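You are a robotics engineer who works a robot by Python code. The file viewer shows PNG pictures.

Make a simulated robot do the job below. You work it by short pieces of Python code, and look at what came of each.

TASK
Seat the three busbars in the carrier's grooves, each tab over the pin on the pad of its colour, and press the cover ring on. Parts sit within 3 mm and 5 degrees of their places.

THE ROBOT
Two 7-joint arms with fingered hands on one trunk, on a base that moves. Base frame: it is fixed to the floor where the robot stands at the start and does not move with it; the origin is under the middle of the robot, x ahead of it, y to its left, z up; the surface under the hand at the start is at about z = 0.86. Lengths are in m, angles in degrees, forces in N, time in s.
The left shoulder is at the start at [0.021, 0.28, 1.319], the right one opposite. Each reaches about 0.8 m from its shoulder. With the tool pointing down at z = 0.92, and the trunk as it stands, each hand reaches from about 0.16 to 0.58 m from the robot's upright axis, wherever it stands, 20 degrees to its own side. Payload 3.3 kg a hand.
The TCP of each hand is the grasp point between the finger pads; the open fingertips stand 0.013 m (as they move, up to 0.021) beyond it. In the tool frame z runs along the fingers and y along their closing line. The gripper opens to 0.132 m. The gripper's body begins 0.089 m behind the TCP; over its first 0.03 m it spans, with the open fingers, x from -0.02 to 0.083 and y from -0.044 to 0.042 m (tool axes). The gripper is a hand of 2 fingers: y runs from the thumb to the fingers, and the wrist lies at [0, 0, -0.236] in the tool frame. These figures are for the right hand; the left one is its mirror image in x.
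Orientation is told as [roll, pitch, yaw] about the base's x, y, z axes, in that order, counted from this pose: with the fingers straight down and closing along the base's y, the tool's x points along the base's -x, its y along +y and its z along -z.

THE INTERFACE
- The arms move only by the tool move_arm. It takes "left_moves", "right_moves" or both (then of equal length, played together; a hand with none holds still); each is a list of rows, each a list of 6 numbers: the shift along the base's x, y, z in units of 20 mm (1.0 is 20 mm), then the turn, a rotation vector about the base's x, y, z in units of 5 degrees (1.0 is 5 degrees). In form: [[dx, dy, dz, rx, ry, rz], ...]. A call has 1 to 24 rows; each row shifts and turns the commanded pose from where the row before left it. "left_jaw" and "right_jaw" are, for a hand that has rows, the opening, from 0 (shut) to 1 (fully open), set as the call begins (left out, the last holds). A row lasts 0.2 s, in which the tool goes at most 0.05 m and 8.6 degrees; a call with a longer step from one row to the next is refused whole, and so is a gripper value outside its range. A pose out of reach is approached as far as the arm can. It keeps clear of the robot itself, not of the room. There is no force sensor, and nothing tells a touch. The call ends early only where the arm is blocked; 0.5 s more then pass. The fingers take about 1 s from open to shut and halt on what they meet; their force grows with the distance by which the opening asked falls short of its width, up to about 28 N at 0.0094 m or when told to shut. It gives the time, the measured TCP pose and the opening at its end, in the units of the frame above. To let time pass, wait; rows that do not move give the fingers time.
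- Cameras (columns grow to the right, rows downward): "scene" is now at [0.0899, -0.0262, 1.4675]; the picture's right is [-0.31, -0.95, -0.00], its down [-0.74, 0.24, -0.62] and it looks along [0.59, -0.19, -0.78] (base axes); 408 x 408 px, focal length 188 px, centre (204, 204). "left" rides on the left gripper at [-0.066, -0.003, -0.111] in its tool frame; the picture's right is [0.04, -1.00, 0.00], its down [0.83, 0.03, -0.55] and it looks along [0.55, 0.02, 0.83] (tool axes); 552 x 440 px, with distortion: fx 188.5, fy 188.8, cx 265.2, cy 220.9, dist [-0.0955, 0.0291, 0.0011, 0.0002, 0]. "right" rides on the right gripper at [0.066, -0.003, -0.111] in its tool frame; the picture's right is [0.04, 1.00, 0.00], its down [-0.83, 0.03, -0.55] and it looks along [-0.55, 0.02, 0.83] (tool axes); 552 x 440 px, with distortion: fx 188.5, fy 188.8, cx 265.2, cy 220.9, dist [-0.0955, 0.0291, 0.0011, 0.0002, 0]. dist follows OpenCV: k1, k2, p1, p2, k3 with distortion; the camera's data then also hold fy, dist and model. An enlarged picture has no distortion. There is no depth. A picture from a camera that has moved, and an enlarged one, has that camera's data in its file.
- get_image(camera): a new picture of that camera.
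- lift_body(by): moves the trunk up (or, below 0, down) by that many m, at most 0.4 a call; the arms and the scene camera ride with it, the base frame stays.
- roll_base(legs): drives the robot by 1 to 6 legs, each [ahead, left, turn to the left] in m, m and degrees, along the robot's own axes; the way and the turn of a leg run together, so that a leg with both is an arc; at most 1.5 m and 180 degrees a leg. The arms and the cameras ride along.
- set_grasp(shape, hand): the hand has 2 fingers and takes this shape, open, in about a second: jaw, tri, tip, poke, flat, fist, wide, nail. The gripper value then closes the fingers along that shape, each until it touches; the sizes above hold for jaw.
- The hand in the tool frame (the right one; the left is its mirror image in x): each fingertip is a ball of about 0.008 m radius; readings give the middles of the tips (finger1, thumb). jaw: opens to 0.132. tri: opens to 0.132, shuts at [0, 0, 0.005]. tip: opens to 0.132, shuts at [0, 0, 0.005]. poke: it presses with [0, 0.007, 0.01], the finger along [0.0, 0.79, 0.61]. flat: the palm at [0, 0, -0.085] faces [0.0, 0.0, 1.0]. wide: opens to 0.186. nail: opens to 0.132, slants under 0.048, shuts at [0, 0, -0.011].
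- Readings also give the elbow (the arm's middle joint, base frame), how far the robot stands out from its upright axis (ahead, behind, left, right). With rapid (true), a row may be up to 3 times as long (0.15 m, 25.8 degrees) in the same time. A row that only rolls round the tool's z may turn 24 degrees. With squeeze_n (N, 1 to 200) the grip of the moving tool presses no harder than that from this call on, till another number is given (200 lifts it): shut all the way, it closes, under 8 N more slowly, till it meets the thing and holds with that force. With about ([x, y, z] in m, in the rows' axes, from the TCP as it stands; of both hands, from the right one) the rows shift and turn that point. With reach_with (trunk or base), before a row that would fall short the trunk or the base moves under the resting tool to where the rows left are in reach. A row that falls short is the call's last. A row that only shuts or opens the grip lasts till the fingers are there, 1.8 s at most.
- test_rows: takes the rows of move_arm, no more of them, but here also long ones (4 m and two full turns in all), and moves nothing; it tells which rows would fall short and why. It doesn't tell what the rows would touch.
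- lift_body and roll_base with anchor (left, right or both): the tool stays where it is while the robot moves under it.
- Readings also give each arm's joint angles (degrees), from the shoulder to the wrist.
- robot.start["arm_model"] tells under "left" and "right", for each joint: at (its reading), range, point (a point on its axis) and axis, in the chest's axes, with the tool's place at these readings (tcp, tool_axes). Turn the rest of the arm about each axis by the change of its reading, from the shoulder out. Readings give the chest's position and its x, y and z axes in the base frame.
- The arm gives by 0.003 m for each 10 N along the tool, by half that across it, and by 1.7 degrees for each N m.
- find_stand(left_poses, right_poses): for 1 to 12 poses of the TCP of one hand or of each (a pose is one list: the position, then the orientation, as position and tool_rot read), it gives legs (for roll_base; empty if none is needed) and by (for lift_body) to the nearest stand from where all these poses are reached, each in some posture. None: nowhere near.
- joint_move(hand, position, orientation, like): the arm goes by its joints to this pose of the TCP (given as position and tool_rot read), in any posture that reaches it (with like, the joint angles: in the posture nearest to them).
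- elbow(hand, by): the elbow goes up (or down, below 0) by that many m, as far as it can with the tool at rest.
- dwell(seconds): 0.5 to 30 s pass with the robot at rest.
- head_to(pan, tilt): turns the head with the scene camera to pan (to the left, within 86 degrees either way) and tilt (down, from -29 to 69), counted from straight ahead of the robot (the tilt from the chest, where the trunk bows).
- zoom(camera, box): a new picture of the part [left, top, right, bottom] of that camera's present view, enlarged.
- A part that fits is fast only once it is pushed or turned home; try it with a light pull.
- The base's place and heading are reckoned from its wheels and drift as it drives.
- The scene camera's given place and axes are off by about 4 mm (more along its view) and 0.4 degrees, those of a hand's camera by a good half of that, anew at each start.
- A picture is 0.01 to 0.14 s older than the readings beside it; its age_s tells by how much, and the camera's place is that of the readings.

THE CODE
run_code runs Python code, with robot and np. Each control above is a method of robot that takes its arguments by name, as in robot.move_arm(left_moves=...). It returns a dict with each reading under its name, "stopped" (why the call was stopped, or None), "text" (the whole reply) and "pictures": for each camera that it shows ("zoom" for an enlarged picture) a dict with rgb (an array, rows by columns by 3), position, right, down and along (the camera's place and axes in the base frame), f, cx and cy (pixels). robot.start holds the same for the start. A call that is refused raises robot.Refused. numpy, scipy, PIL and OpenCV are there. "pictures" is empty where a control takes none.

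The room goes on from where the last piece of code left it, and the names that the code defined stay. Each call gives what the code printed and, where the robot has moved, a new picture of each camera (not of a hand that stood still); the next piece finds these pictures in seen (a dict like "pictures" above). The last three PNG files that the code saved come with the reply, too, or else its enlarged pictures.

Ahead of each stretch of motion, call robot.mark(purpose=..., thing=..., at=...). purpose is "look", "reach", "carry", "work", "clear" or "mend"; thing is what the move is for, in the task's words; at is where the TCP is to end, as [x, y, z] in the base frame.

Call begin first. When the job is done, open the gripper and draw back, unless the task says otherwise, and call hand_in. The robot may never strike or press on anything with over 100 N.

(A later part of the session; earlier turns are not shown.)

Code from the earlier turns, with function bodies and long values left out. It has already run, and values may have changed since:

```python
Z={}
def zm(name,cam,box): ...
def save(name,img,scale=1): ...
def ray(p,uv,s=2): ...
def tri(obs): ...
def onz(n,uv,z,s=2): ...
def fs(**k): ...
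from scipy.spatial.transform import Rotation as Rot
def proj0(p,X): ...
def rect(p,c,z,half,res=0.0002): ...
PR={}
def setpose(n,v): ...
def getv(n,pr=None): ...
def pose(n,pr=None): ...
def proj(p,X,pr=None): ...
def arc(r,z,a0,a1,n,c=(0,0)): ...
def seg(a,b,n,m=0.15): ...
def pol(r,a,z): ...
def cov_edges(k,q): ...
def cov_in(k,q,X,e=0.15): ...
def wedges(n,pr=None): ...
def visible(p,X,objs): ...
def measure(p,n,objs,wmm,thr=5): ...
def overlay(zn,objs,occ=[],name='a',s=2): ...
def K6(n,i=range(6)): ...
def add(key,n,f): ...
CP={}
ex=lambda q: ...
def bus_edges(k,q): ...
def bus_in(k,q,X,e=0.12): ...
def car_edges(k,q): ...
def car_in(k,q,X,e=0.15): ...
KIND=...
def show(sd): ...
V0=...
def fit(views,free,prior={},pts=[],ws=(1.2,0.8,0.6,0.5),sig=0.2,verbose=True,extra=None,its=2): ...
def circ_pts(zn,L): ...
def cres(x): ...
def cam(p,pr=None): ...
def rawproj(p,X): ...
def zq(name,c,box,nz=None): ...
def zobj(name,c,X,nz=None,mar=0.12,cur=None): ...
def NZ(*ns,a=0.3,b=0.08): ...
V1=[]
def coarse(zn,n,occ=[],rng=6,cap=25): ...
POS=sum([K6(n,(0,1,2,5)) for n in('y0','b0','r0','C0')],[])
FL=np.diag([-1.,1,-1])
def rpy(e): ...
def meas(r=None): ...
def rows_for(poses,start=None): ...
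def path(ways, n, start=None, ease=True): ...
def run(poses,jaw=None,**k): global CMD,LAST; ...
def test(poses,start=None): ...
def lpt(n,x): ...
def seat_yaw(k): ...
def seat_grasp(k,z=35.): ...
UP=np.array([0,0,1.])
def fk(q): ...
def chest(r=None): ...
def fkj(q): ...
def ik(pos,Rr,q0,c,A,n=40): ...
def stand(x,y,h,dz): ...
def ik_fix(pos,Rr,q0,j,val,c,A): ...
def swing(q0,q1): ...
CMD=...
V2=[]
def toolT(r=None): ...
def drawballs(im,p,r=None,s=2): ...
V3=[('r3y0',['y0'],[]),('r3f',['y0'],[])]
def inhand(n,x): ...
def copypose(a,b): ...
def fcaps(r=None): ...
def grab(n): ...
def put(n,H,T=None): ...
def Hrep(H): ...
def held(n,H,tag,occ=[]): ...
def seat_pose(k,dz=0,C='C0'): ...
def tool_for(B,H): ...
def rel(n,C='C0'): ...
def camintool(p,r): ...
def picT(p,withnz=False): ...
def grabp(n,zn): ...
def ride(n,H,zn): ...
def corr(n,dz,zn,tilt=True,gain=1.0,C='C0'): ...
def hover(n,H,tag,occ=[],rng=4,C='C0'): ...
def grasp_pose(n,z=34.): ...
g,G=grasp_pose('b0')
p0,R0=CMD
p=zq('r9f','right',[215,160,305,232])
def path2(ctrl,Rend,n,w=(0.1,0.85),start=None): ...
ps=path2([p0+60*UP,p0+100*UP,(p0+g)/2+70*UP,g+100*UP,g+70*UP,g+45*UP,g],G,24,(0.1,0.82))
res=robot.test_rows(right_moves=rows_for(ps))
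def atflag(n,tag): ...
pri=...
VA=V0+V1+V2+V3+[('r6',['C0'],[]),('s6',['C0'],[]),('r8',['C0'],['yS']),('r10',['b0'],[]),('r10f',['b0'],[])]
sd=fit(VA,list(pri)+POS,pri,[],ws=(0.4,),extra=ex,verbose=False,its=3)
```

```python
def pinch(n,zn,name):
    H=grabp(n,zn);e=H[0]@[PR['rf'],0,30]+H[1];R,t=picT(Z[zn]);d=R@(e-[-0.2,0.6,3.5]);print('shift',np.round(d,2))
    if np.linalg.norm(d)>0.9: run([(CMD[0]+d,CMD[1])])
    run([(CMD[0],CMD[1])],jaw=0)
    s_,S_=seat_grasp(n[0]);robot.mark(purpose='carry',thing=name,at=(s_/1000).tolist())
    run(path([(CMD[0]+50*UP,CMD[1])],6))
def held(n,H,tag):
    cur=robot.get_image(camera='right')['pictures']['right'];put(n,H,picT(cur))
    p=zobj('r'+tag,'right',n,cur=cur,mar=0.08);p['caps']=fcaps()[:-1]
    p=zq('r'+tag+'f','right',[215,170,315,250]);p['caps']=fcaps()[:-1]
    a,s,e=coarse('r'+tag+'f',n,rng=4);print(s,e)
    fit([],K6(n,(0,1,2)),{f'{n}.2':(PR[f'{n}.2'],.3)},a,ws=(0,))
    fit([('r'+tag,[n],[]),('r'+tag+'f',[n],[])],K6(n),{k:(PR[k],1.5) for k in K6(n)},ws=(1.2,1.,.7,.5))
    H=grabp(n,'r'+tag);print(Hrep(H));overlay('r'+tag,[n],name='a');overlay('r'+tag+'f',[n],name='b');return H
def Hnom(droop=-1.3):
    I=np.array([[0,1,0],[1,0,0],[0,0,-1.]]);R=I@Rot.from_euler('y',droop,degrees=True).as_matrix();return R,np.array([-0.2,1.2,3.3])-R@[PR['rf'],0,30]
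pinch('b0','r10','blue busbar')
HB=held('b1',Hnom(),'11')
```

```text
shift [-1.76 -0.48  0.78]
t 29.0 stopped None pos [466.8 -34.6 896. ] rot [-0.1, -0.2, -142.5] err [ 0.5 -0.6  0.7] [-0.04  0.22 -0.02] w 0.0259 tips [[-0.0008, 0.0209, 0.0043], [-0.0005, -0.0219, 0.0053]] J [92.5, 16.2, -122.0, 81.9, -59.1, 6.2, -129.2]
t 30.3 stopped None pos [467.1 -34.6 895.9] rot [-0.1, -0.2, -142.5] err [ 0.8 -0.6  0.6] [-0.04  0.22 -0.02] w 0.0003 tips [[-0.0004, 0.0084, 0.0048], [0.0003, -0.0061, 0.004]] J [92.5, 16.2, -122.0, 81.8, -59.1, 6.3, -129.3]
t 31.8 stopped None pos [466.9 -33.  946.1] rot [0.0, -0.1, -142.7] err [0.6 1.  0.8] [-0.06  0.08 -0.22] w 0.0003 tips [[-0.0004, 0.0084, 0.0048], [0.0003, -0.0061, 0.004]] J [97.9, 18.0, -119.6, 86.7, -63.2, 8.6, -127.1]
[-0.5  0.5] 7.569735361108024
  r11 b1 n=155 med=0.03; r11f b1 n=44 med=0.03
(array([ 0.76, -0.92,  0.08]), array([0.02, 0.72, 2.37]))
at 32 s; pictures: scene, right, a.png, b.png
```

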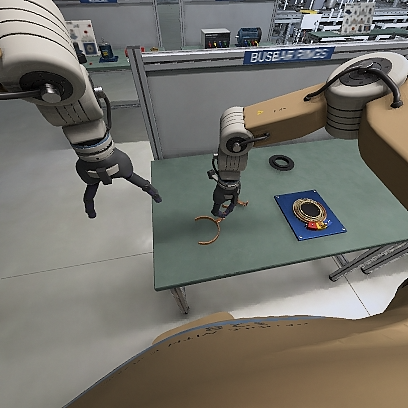

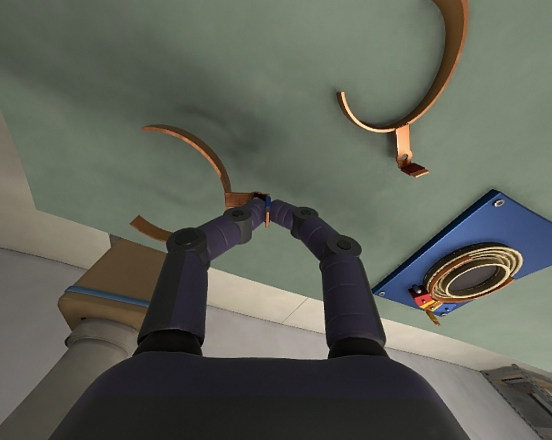

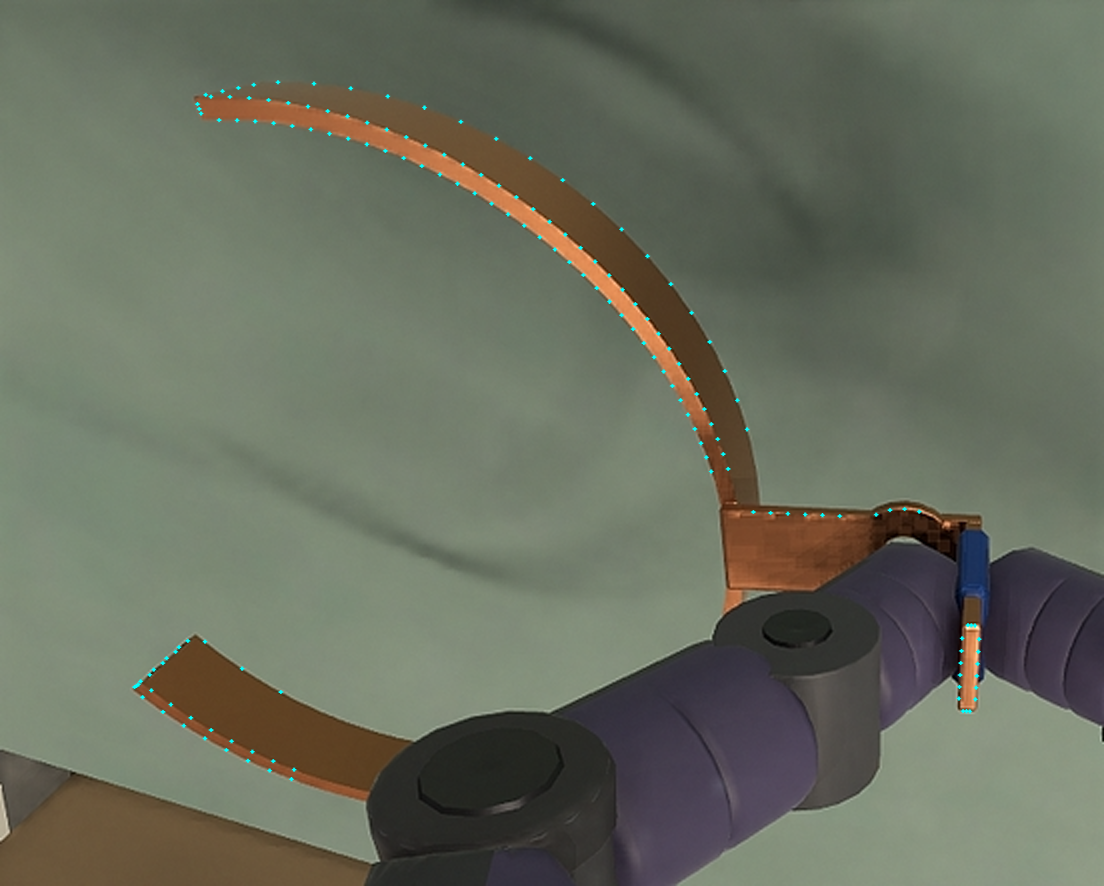

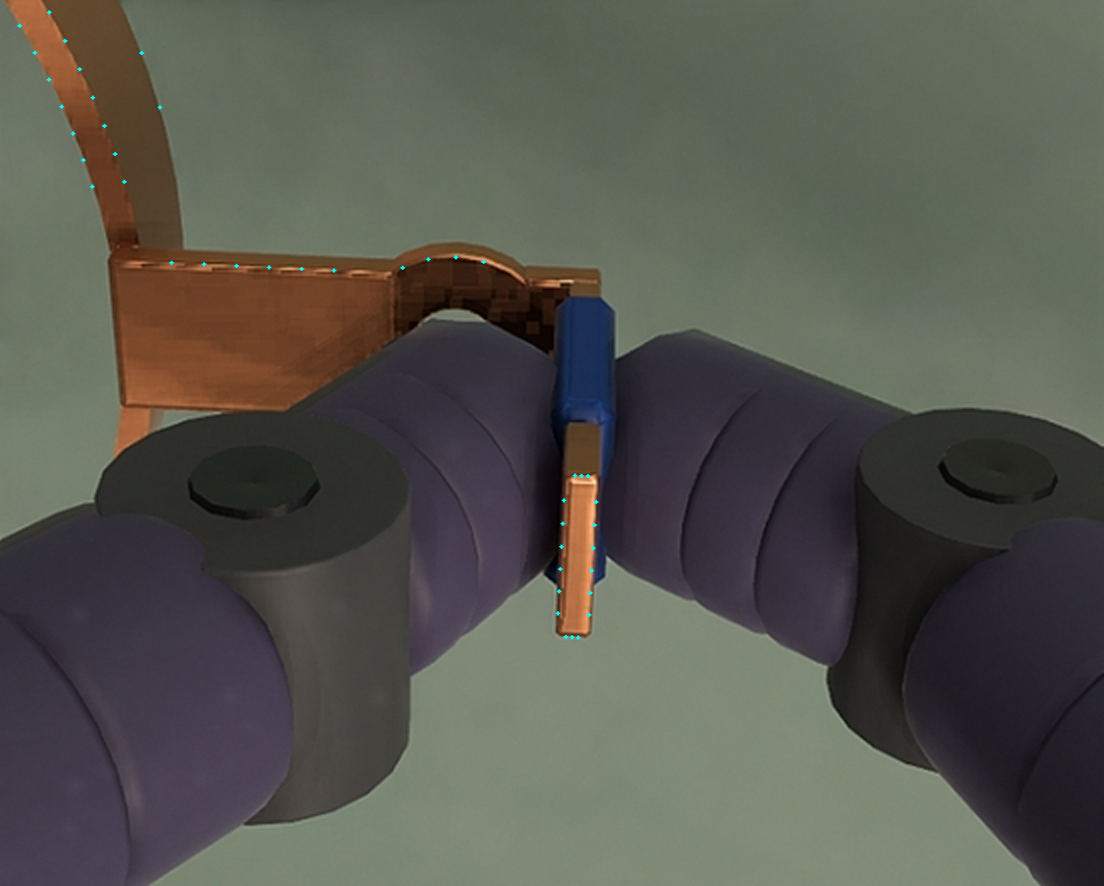

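```python
def clearance(n,H,ps,obst):
    X=KIND[n[0]][0](n[0],PR)[0];m=[]
    for q,Q in ps:
        R=Q.as_matrix()@FL;Y=(X@H[0].T+H[1])@R.T+q
        O=np.vstack([wedges(o)[0] for o in obst]);m.append(round(float(np.linalg.norm(Y[::3,None]-O[None,::2],axis=-1).min()),1))
    return m
copypose('y0','yT');Rs,ts=seat_pose('y');setpose('yS',np.r_[ts,0,0,PR['C0.5']])
hp,hR=tool_for(seat_pose('b',17),HB);p0,R0=CMD;print(hp,hR.as_euler('xyz',degrees=True))
ps=path2([p0+[0,-30,25],(p0+hp)/2+45*UP,hp+65*UP,hp+55*UP,hp+35*UP,hp],hR,22,(0.0,0.75))
print(clearance('b1',HB,ps,['yS','r0','C0']))
res=robot.test_rows(right_moves=rows_for(ps));print(res['text'])
if res['text'].startswith('every') and min(clearance('b1',HB,ps[:-3],['yS','r0','C0']))>8:
    r=run(ps)
    HB=hover('b1',HB,'12',['yS'])
```

```text
[ 487.53341672 -421.15238782  924.71797868] [ -0.91692292  -0.76247569 129.42495894]
max step 39.6 mm 6.4 deg
[107.1, 105.1, 97.6, 88.6, 80.8, 72.9, 55.3, 52.7, 79.0, 71.0, 57.9, 53.8, 44.6, 39.7, 34.8, 32.8, 30.8, 27.0, 20.9, 15.2, 9.5, 5.1]
every row is in reach
right fingertips at the last pose, as now bent (base frame): [[0.481, -0.426, 0.92], [0.492, -0.417, 0.921]]
t 36.5 stopped None pos [ 486.9 -422.3  923.7] rot [-0.8, -0.8, 129.4] err [-0.6 -1.1 -1. ] [-0.05  0.11 -0.02] w 0.0003 tips [[-0.0004, 0.0084, 0.0048], [0.0003, -0.0061, 0.004]] J [99.8, 77.6, -123.2, 85.5, -65.5, 4.6, -99.8]
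r12 shift [ 0.8 -1.5] 23.3; s12 shift [0.2 0.2] 22.7;   r12 b1 n=140 med=0.09; r12f b1 n=52 med=0.12
  r12 b1 n=152 med=0.04; r12 C0 n=148 med=0.02; r12f b1 n=53 med=0.05; r12f C0 n=37 med=0.03; s12 b1 n=204 med=0.05; s12 C0 n=224 med=0.06
 vs seat: centre [ 1.86  0.71 16.19] rot [ 0.35 -0.74 -0.12] hole [ 1.68  0.47 17.14]
 radial err [-1.94 -1.15  0.17  1.4   1.98  1.66  0.59] height [15.5 15.7 16.2 16.6 16.9 16.8 16.4]
 in hand (array([ 1.2 , -1.44,  0.15]), array([0.34, 0.69, 2.19])) tool [-1.12 -0.98  0.07]
at 37 s; pictures: scene, right, a.png, b.png, c.png
```

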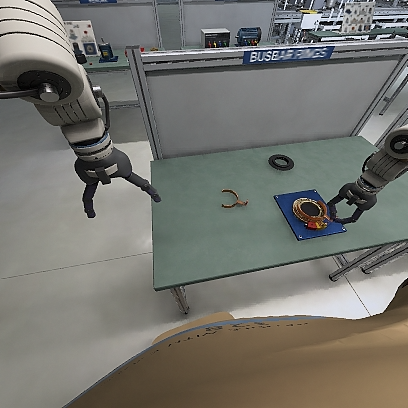

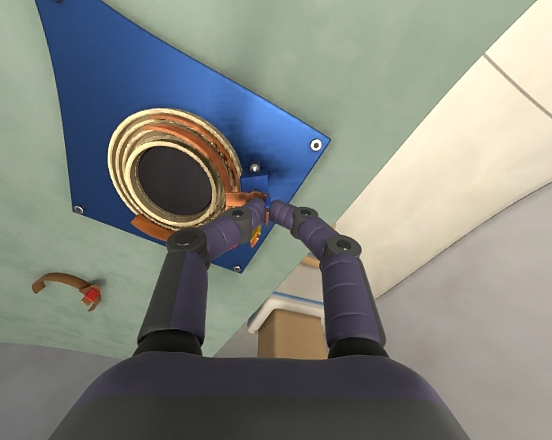

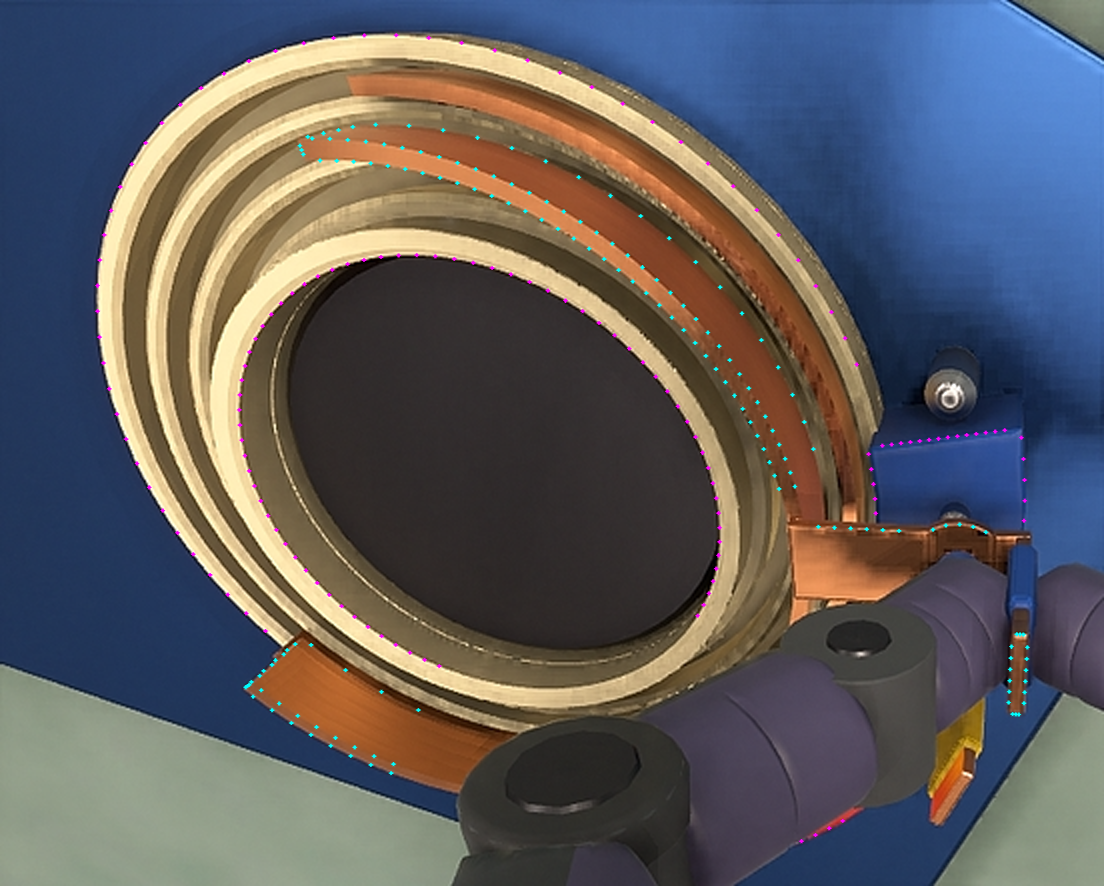

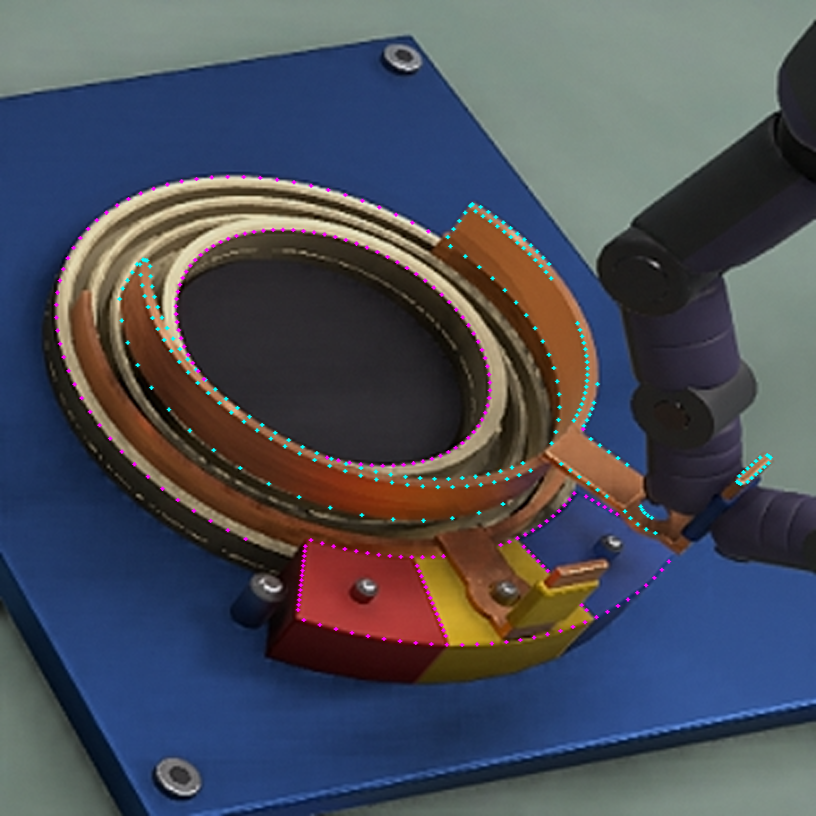

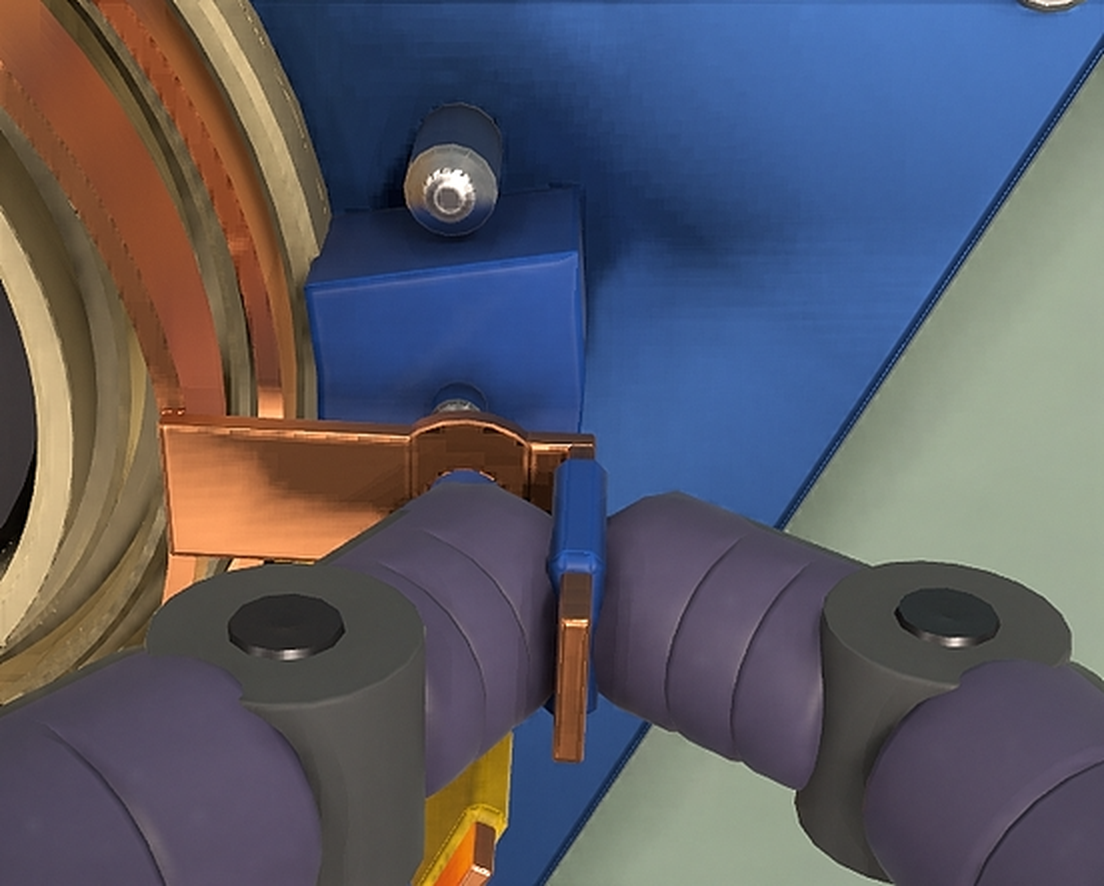

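```python
q,Q=corr('b1',9.3,'r12')
r=run(path([(q+3.5*UP,Q),(q,Q)],4))
HB=hover('b1',HB,'13',['yS'])
```

```text
correction [ 0.89  1.18 -7.94] [ 0.75 -0.35  0.12]
t 37.6 stopped None pos [ 488.1 -420.6  917.4] rot [-1.3, -1.0, 129.4] err [-0.3 -0.6  0.6] [-0.32  0.21 -0.15] w 0.0003 tips [[-0.0004, 0.0084, 0.0048], [0.0003, -0.0061, 0.004]] J [98.1, 77.5, -123.3, 85.1, -63.2, 4.8, -99.9]
r13 shift [-1. -1.] 21.1; s13 shift [0.2 0.5] 23.4;   r13 b1 n=152 med=0.04; r13f b1 n=58 med=0.05
  r13 b1 n=151 med=0.05; r13 C0 n=156 med=0.02; r13f b1 n=58 med=0.05; r13f C0 n=36 med=0.03; s13 b1 n=211 med=0.06; s13 C0 n=228 med=0.05
 vs seat: centre [0.46 0.4  9.2 ] rot [ 0.2  -0.13 -0.14] hole [0.43 0.17 9.37]
 radial err [-0.61 -0.51 -0.17  0.25  0.55  0.6   0.36] height [9.  9.  9.1 9.2 9.4 9.4 9.4]
 in hand (array([ 1.15, -1.39,  0.11]), array([0.35, 0.69, 2.19])) tool [-1.37 -1.28  0.15]
at 38 s; pictures: scene, right, a.png, b.png, c.png
```

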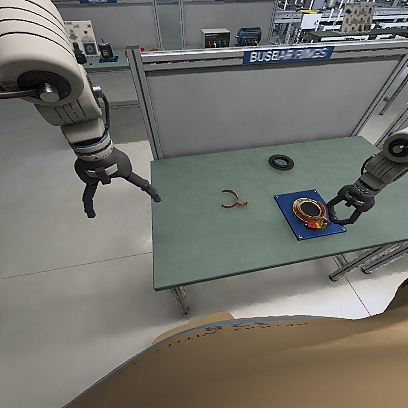

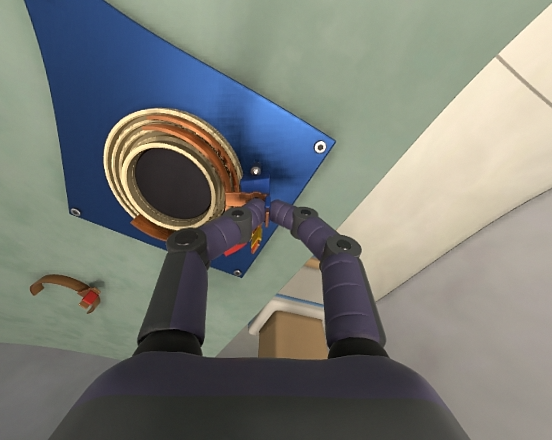

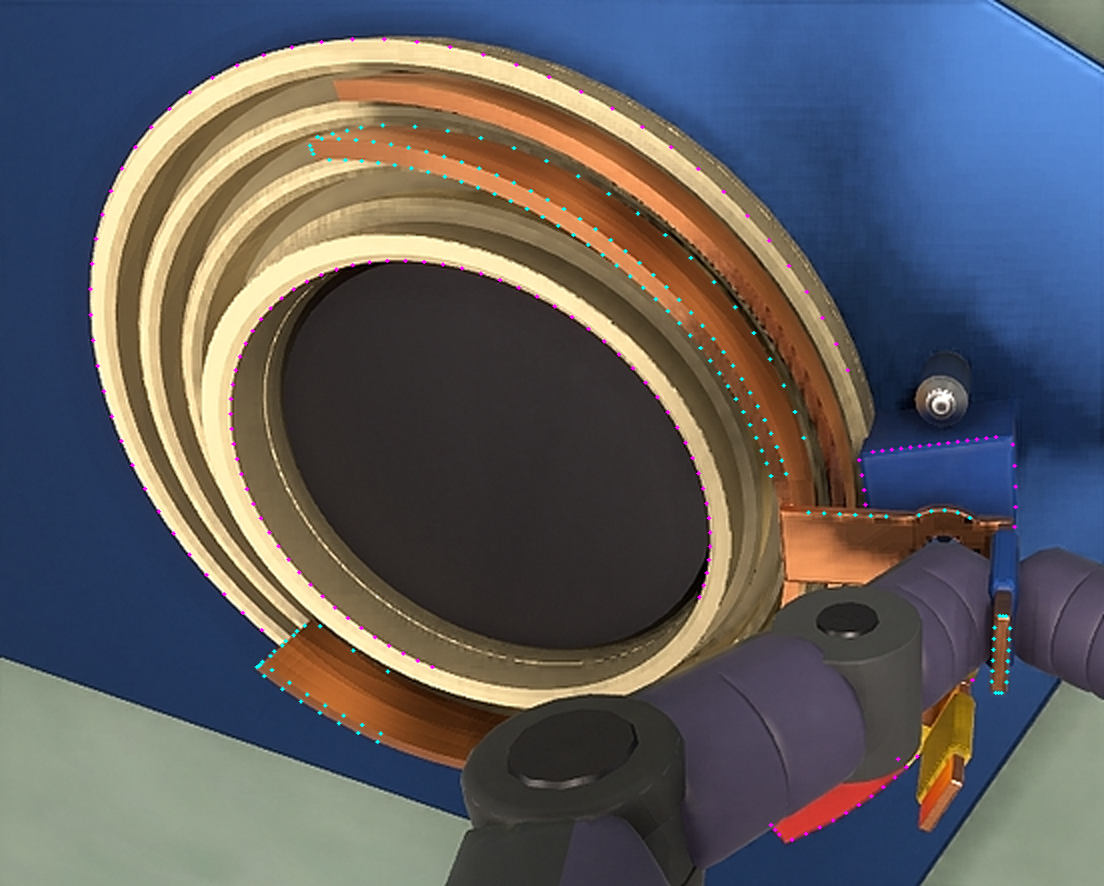

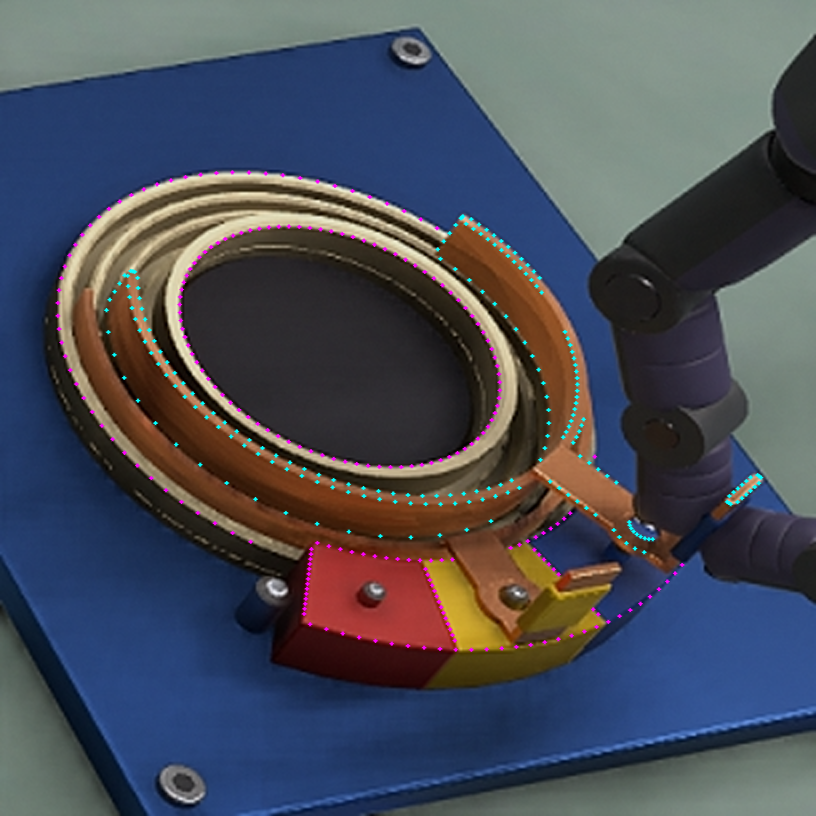

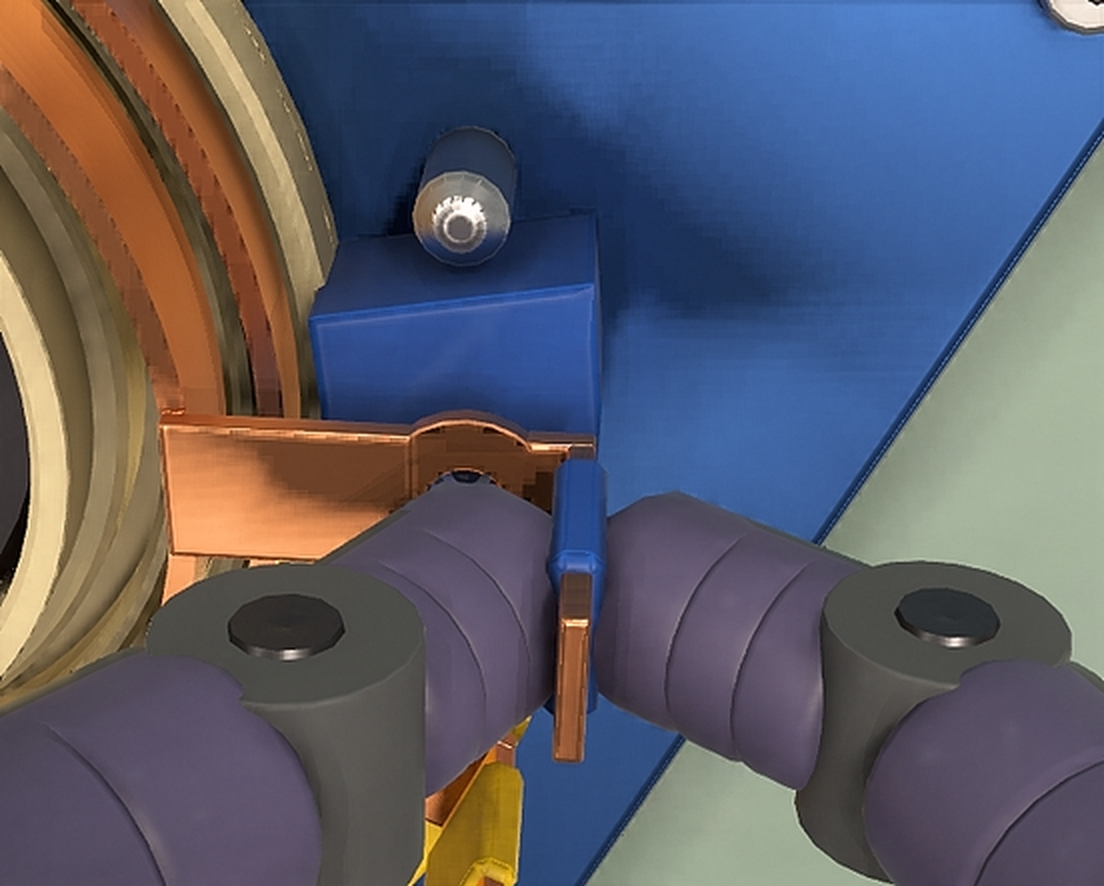

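```python
q,Q=corr('b1',-0.1,'r13',tilt=False)
r=run([(q+8.6*UP,Q)]+path([(q,Q)],5,start=(q+8.6*UP,Q)))
HB=hover('b1',HB,'14',['yS'])
```

```text
correction [ 0.23  0.45 -9.3 ] [0.   0.   0.14]
t 39.0 stopped None pos [ 488.9 -419.2  907.5] rot [-1.3, -1.0, 129.5] err [0.2 0.3 0. ] [-0.32  0.21 -0.19] w 0.0003 tips [[-0.0004, 0.0084, 0.0048], [-0.0003, -0.0055, 0.0042]] J [96.1, 76.5, -123.7, 84.2, -60.9, 5.1, -99.6]
r14 shift [ 0.2 -1. ] 23.7; s14 shift [-0.5  0. ] 24.1;   r14 b1 n=126 med=0.06; r14f b1 n=50 med=0.06
  r14 b1 n=124 med=0.07; r14 C0 n=158 med=0.04; r14f b1 n=50 med=0.06; r14f C0 n=26 med=0.03; s14 b1 n=126 med=0.19; s14 C0 n=220 med=0.06
 vs seat: centre [-0.37  0.22  0.58] rot [1.47 0.63 0.06] hole [-0.23 -0.05 -0.22]
 radial err [ 0.18 -0.12 -0.37 -0.44 -0.3  -0.04  0.23] height [ 0.3 -0.5 -0.8 -0.5  0.4  1.3  1.9]
 in hand (array([ 2.26, -0.61,  0.25]), array([0.35, 0.7 , 2.19])) tool [-1.61 -1.   -0.26]
at 39 s; pictures: scene, right, a.png, b.png, c.png
```

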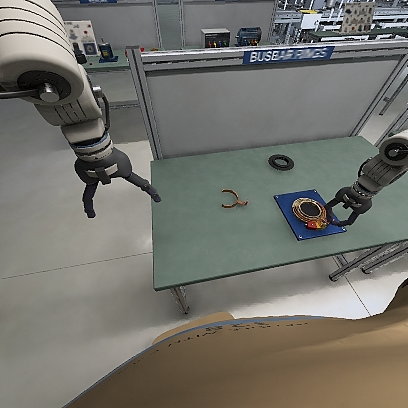

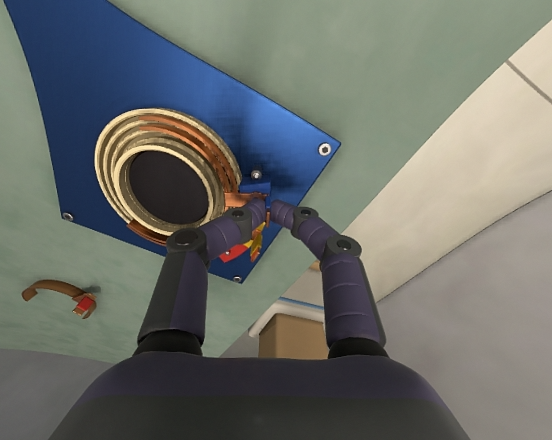

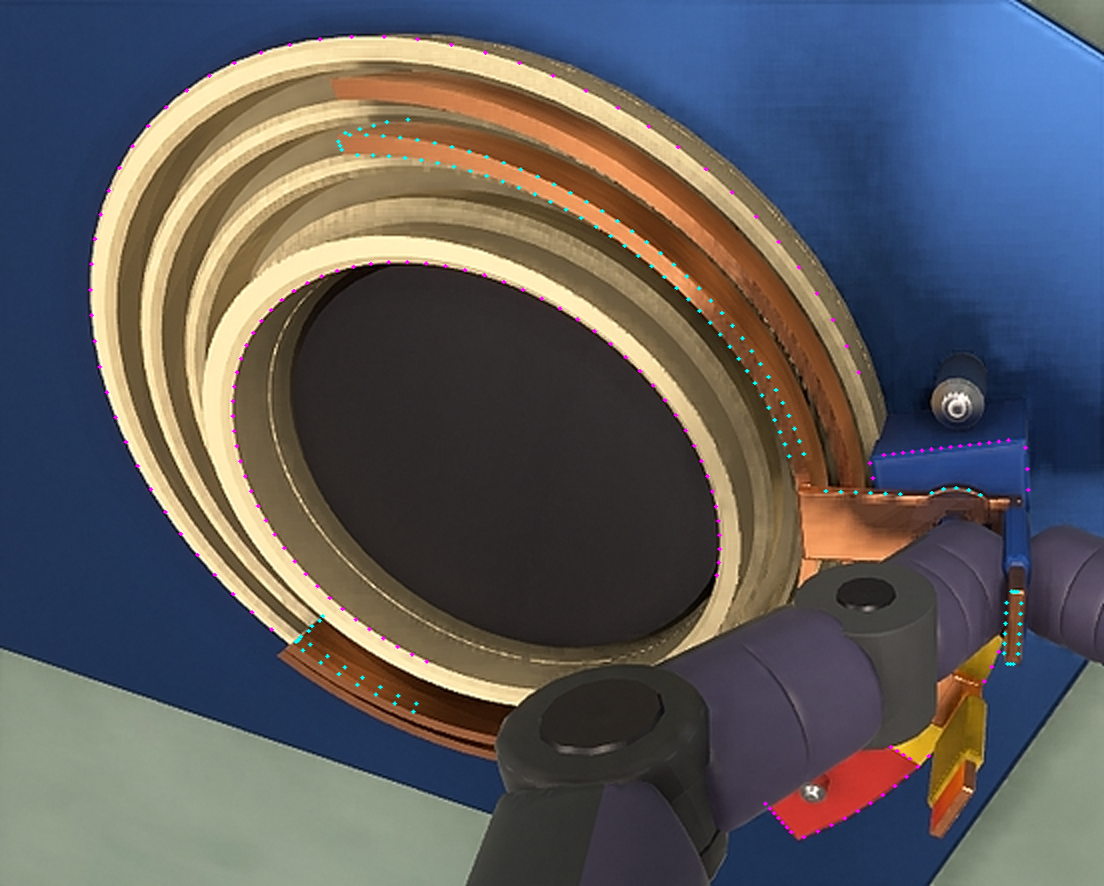

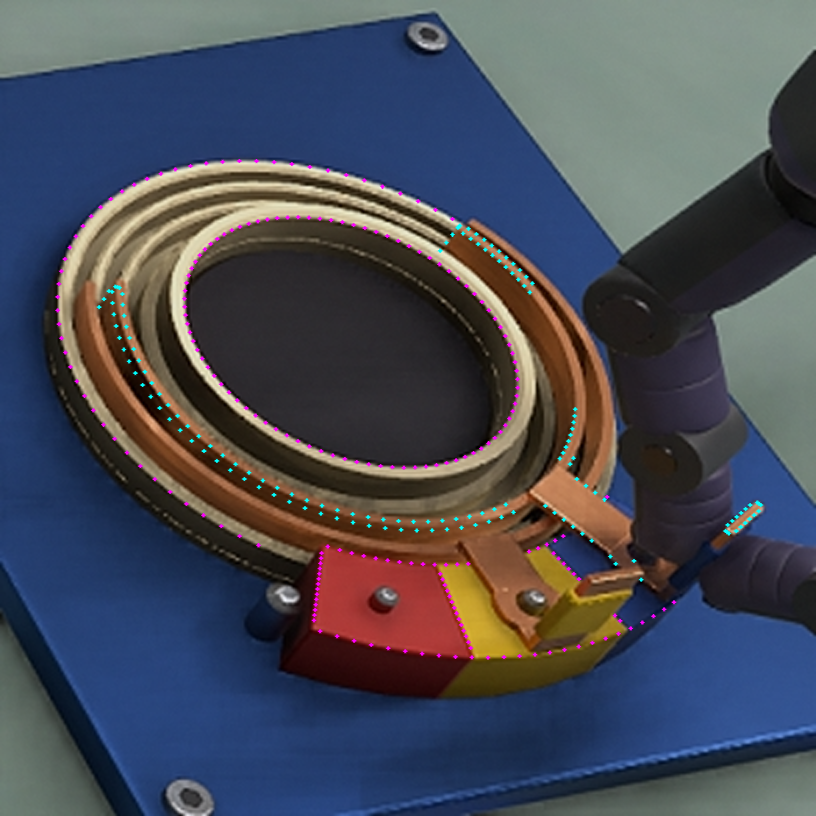

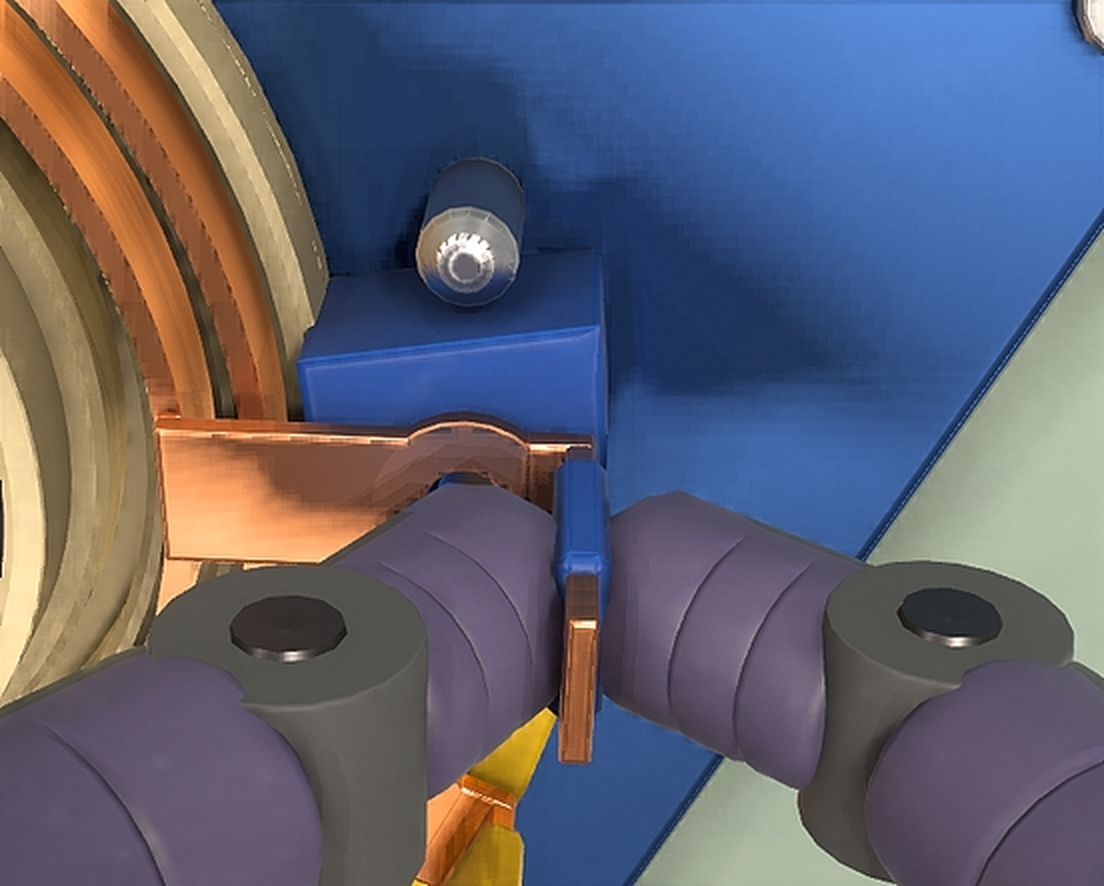

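```python
robot.mark(purpose='clear',thing='blue busbar',at=((CMD[0]+40*UP)/1000).tolist())
r=run([(CMD[0],CMD[1])],jaw=0.2)
def seated(ns_,tag,C='C0',cams=('right','scene'),occ=[]):
    V=[];pr={}
    for n in ns_:
        Rs,ts=seat_pose(n[0],0,C);setpose(n,np.r_[ts,Rot.from_matrix(Rs).as_euler('xyz',degrees=True)])
    X=np.vstack([wedges(n)[0] for n in list(ns_)+[C]])
    for c in cams:
        zn=c[0]+tag;nz=f'n{tag}{c[0]}';p=zobj(zn,c,X,nz=nz,mar=0.04);p['caps']=fcaps()[:-1] if c=='right' else fcaps()
        a,s,e=coarse(zn,C,list(ns_)+occ,rng=5);fit([],K6(nz),NZ(nz,a=1,b=.2),a,ws=(0,))
        fit([(zn,[C],list(ns_)+occ)],K6(nz),NZ(nz,a=1.5,b=.3),ws=(.8,.5),verbose=False)
        V.append((zn,list(ns_)+[C],occ));pr.update(NZ(nz,a=1.5,b=.3))
    fr=sum([K6(n) for n in ns_],[])
    fit(V,fr+list(pr),{**pr,**{k:(PR[k],2) for k in fr}},ws=(1.,.8,.6,.4))
    for n in ns_: print(n);rel(n,C)
    for c,nm in zip(cams,'ab'): overlay(c[0]+tag,list(ns_)+[C],occ,name=nm)
seated(['yS','bS'],'15')
p=zq('r15f','right',[215,160,305,232]);save('c',p['rgb'],2)
```

```text
t 40.2 stopped None pos [ 489.1 -419.2  907.8] rot [-1.4, -1.0, 129.4] err [0.4 0.3 0.3] [-0.26  0.13 -0.3 ] w 0.0272 tips [[0.0002, 0.0204, 0.0053], [0.0007, -0.0222, 0.004]] J [96.1, 76.6, -123.6, 84.3, -60.9, 5.1, -99.6]
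  r15 yS n=142 med=0.05; r15 bS n=155 med=0.04; r15 C0 n=186 med=0.03; s15 yS n=153 med=0.04; s15 bS n=154 med=0.07; s15 C0 n=226 med=0.05
yS
 vs seat: centre [ 0.23 -0.09 -0.19] rot [ 0.02 -0.   -0.21] hole [ 0.23 -0.36 -0.18]
 radial err [-0.04  0.13  0.23  0.23  0.12 -0.05 -0.19] height [-0.2 -0.2 -0.2 -0.2 -0.2 -0.2 -0.2]
bS
 vs seat: centre [-0.44 -0.22 -0.19] rot [ 0.05 -0.02 -0.01] hole [-0.44 -0.25 -0.17]
 radial err [ 0.49  0.33  0.02 -0.3  -0.48 -0.43 -0.18] height [-0.2 -0.2 -0.2 -0.2 -0.2 -0.1 -0.1]
at 40 s; pictures: scene, right, a.png, b.png, c.png
```

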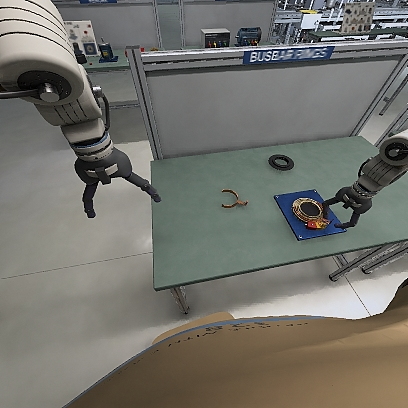

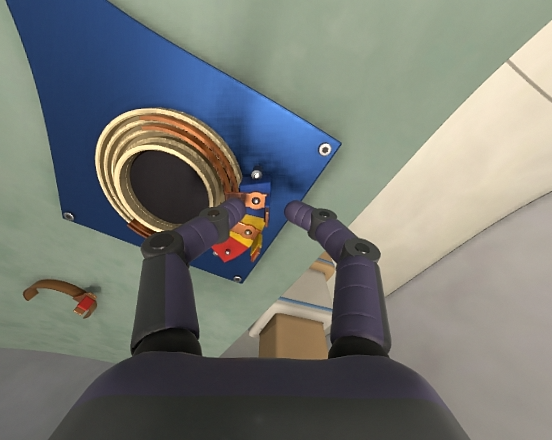

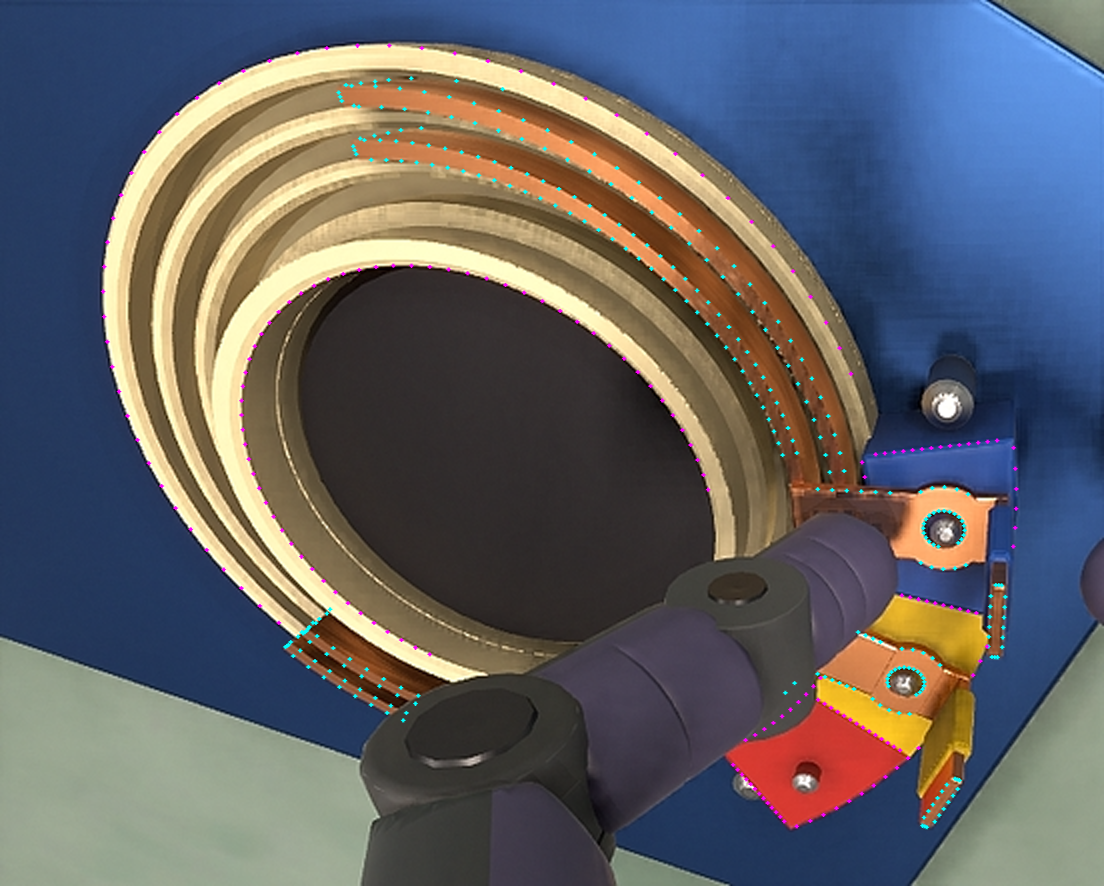

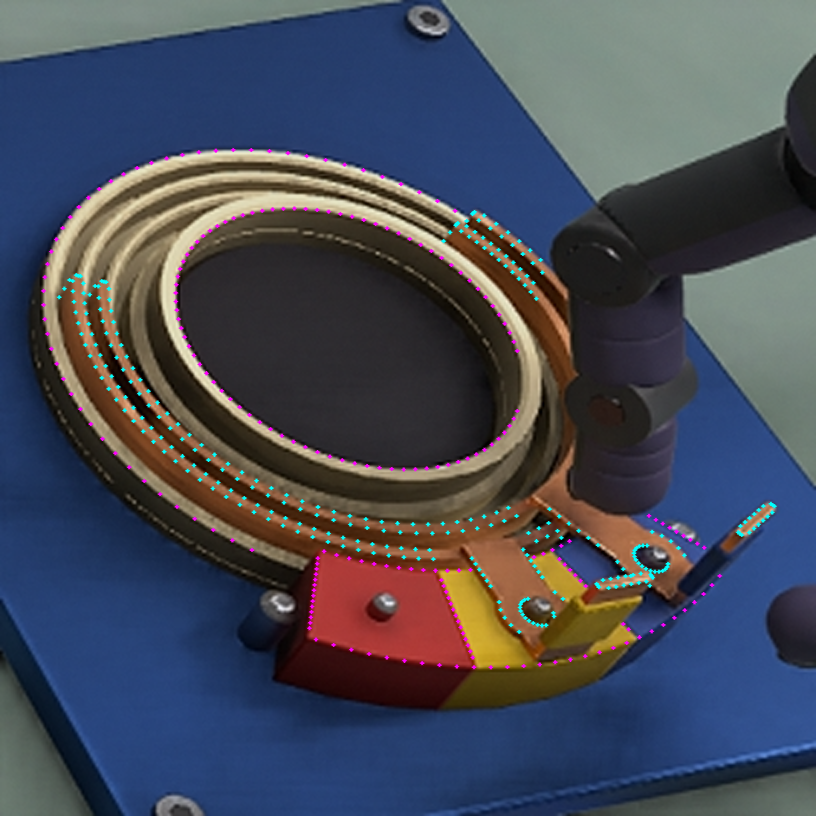

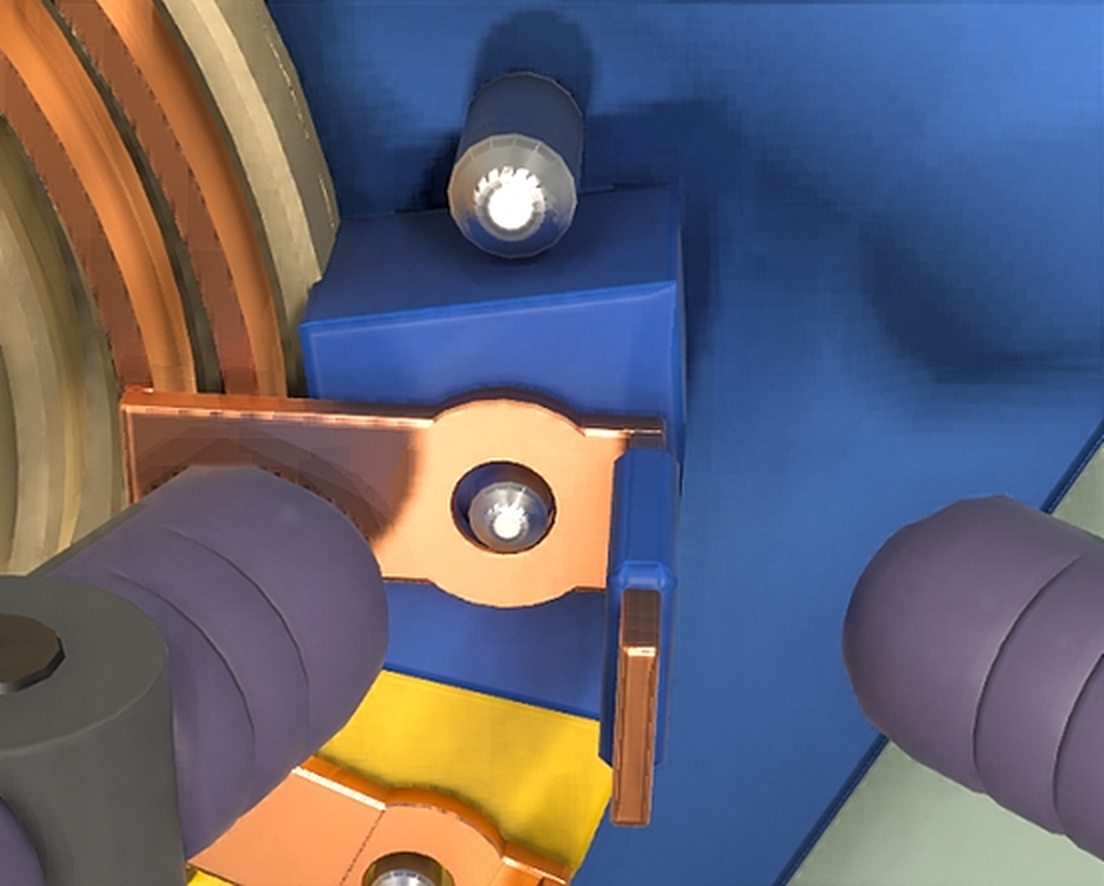

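```python
def grasp_pose(n,z=33.5): return lpt(n,[PR['rf']-0.6,0,z]),rpy([0,0,PR[n+'.5']-90])
g,G=grasp_pose('r0');p0,R0=CMD
ps=path2([p0+55*UP,p0+90*UP,(p0+g)/2+60*UP,g+90*UP,g+65*UP,g+40*UP,g],G,21,(0.15,0.8))
print([np.round(q).tolist() for q,_ in ps])
res=robot.test_rows(right_moves=rows_for(ps));print(res['text'])
if res['text'].startswith('every'):
    robot.mark(purpose='reach',thing='red busbar',at=(g/1000).tolist())
    r=run(ps);HR=atflag('r0','16')
```

```text
max step 36.2 mm 2.2 deg
[[489.0, -419.0, 918.0], [489.0, -419.0, 929.0], [490.0, -416.0, 940.0], [492.0, -409.0, 951.0], [495.0, -396.0, 960.0], [500.0, -378.0, 966.0], [507.0, -352.0, 971.0], [515.0, -321.0, 973.0], [525.0, -287.0, 974.0], [534.0, -252.0, 973.0], [543.0, -219.0, 970.0], [551.0, -191.0, 967.0], [557.0, -168.0, 962.0], [561.0, -152.0, 955.0], [564.0, -141.0, 948.0], [566.0, -135.0, 939.0], [567.0, -132.0, 930.0], [567.0, -131.0, 921.0], [567.0, -130.0, 911.0], [567.0, -130.0, 903.0], [567.0, -130.0, 896.0]]
every row is in reach
right fingertips at the last pose, as now bent (base frame): [[0.558, -0.149, 0.89], [0.576, -0.111, 0.891]]
t 45.4 stopped None pos [ 566.6 -131.   894.9] rot [0.3, -0.1, 154.4] err [-0.7 -0.7 -0.6] [-0.23  0.22 -0.2 ] w 0.0275 tips [[0.0002, 0.0204, 0.0053], [0.0007, -0.0222, 0.004]] J [86.9, 24.4, -118.7, 56.4, -62.7, 13.2, -96.9]
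[0.5  0.25] 16.530704883837128
  r16 r0 n=146 med=0.05; r16f r0 n=58 med=0.07
flag in tool (array([0.13, 0.16, 0.34]), array([ 0.82, -1.18,  2.79]))
at 45 s; pictures: scene, right, a.png, b.png
```

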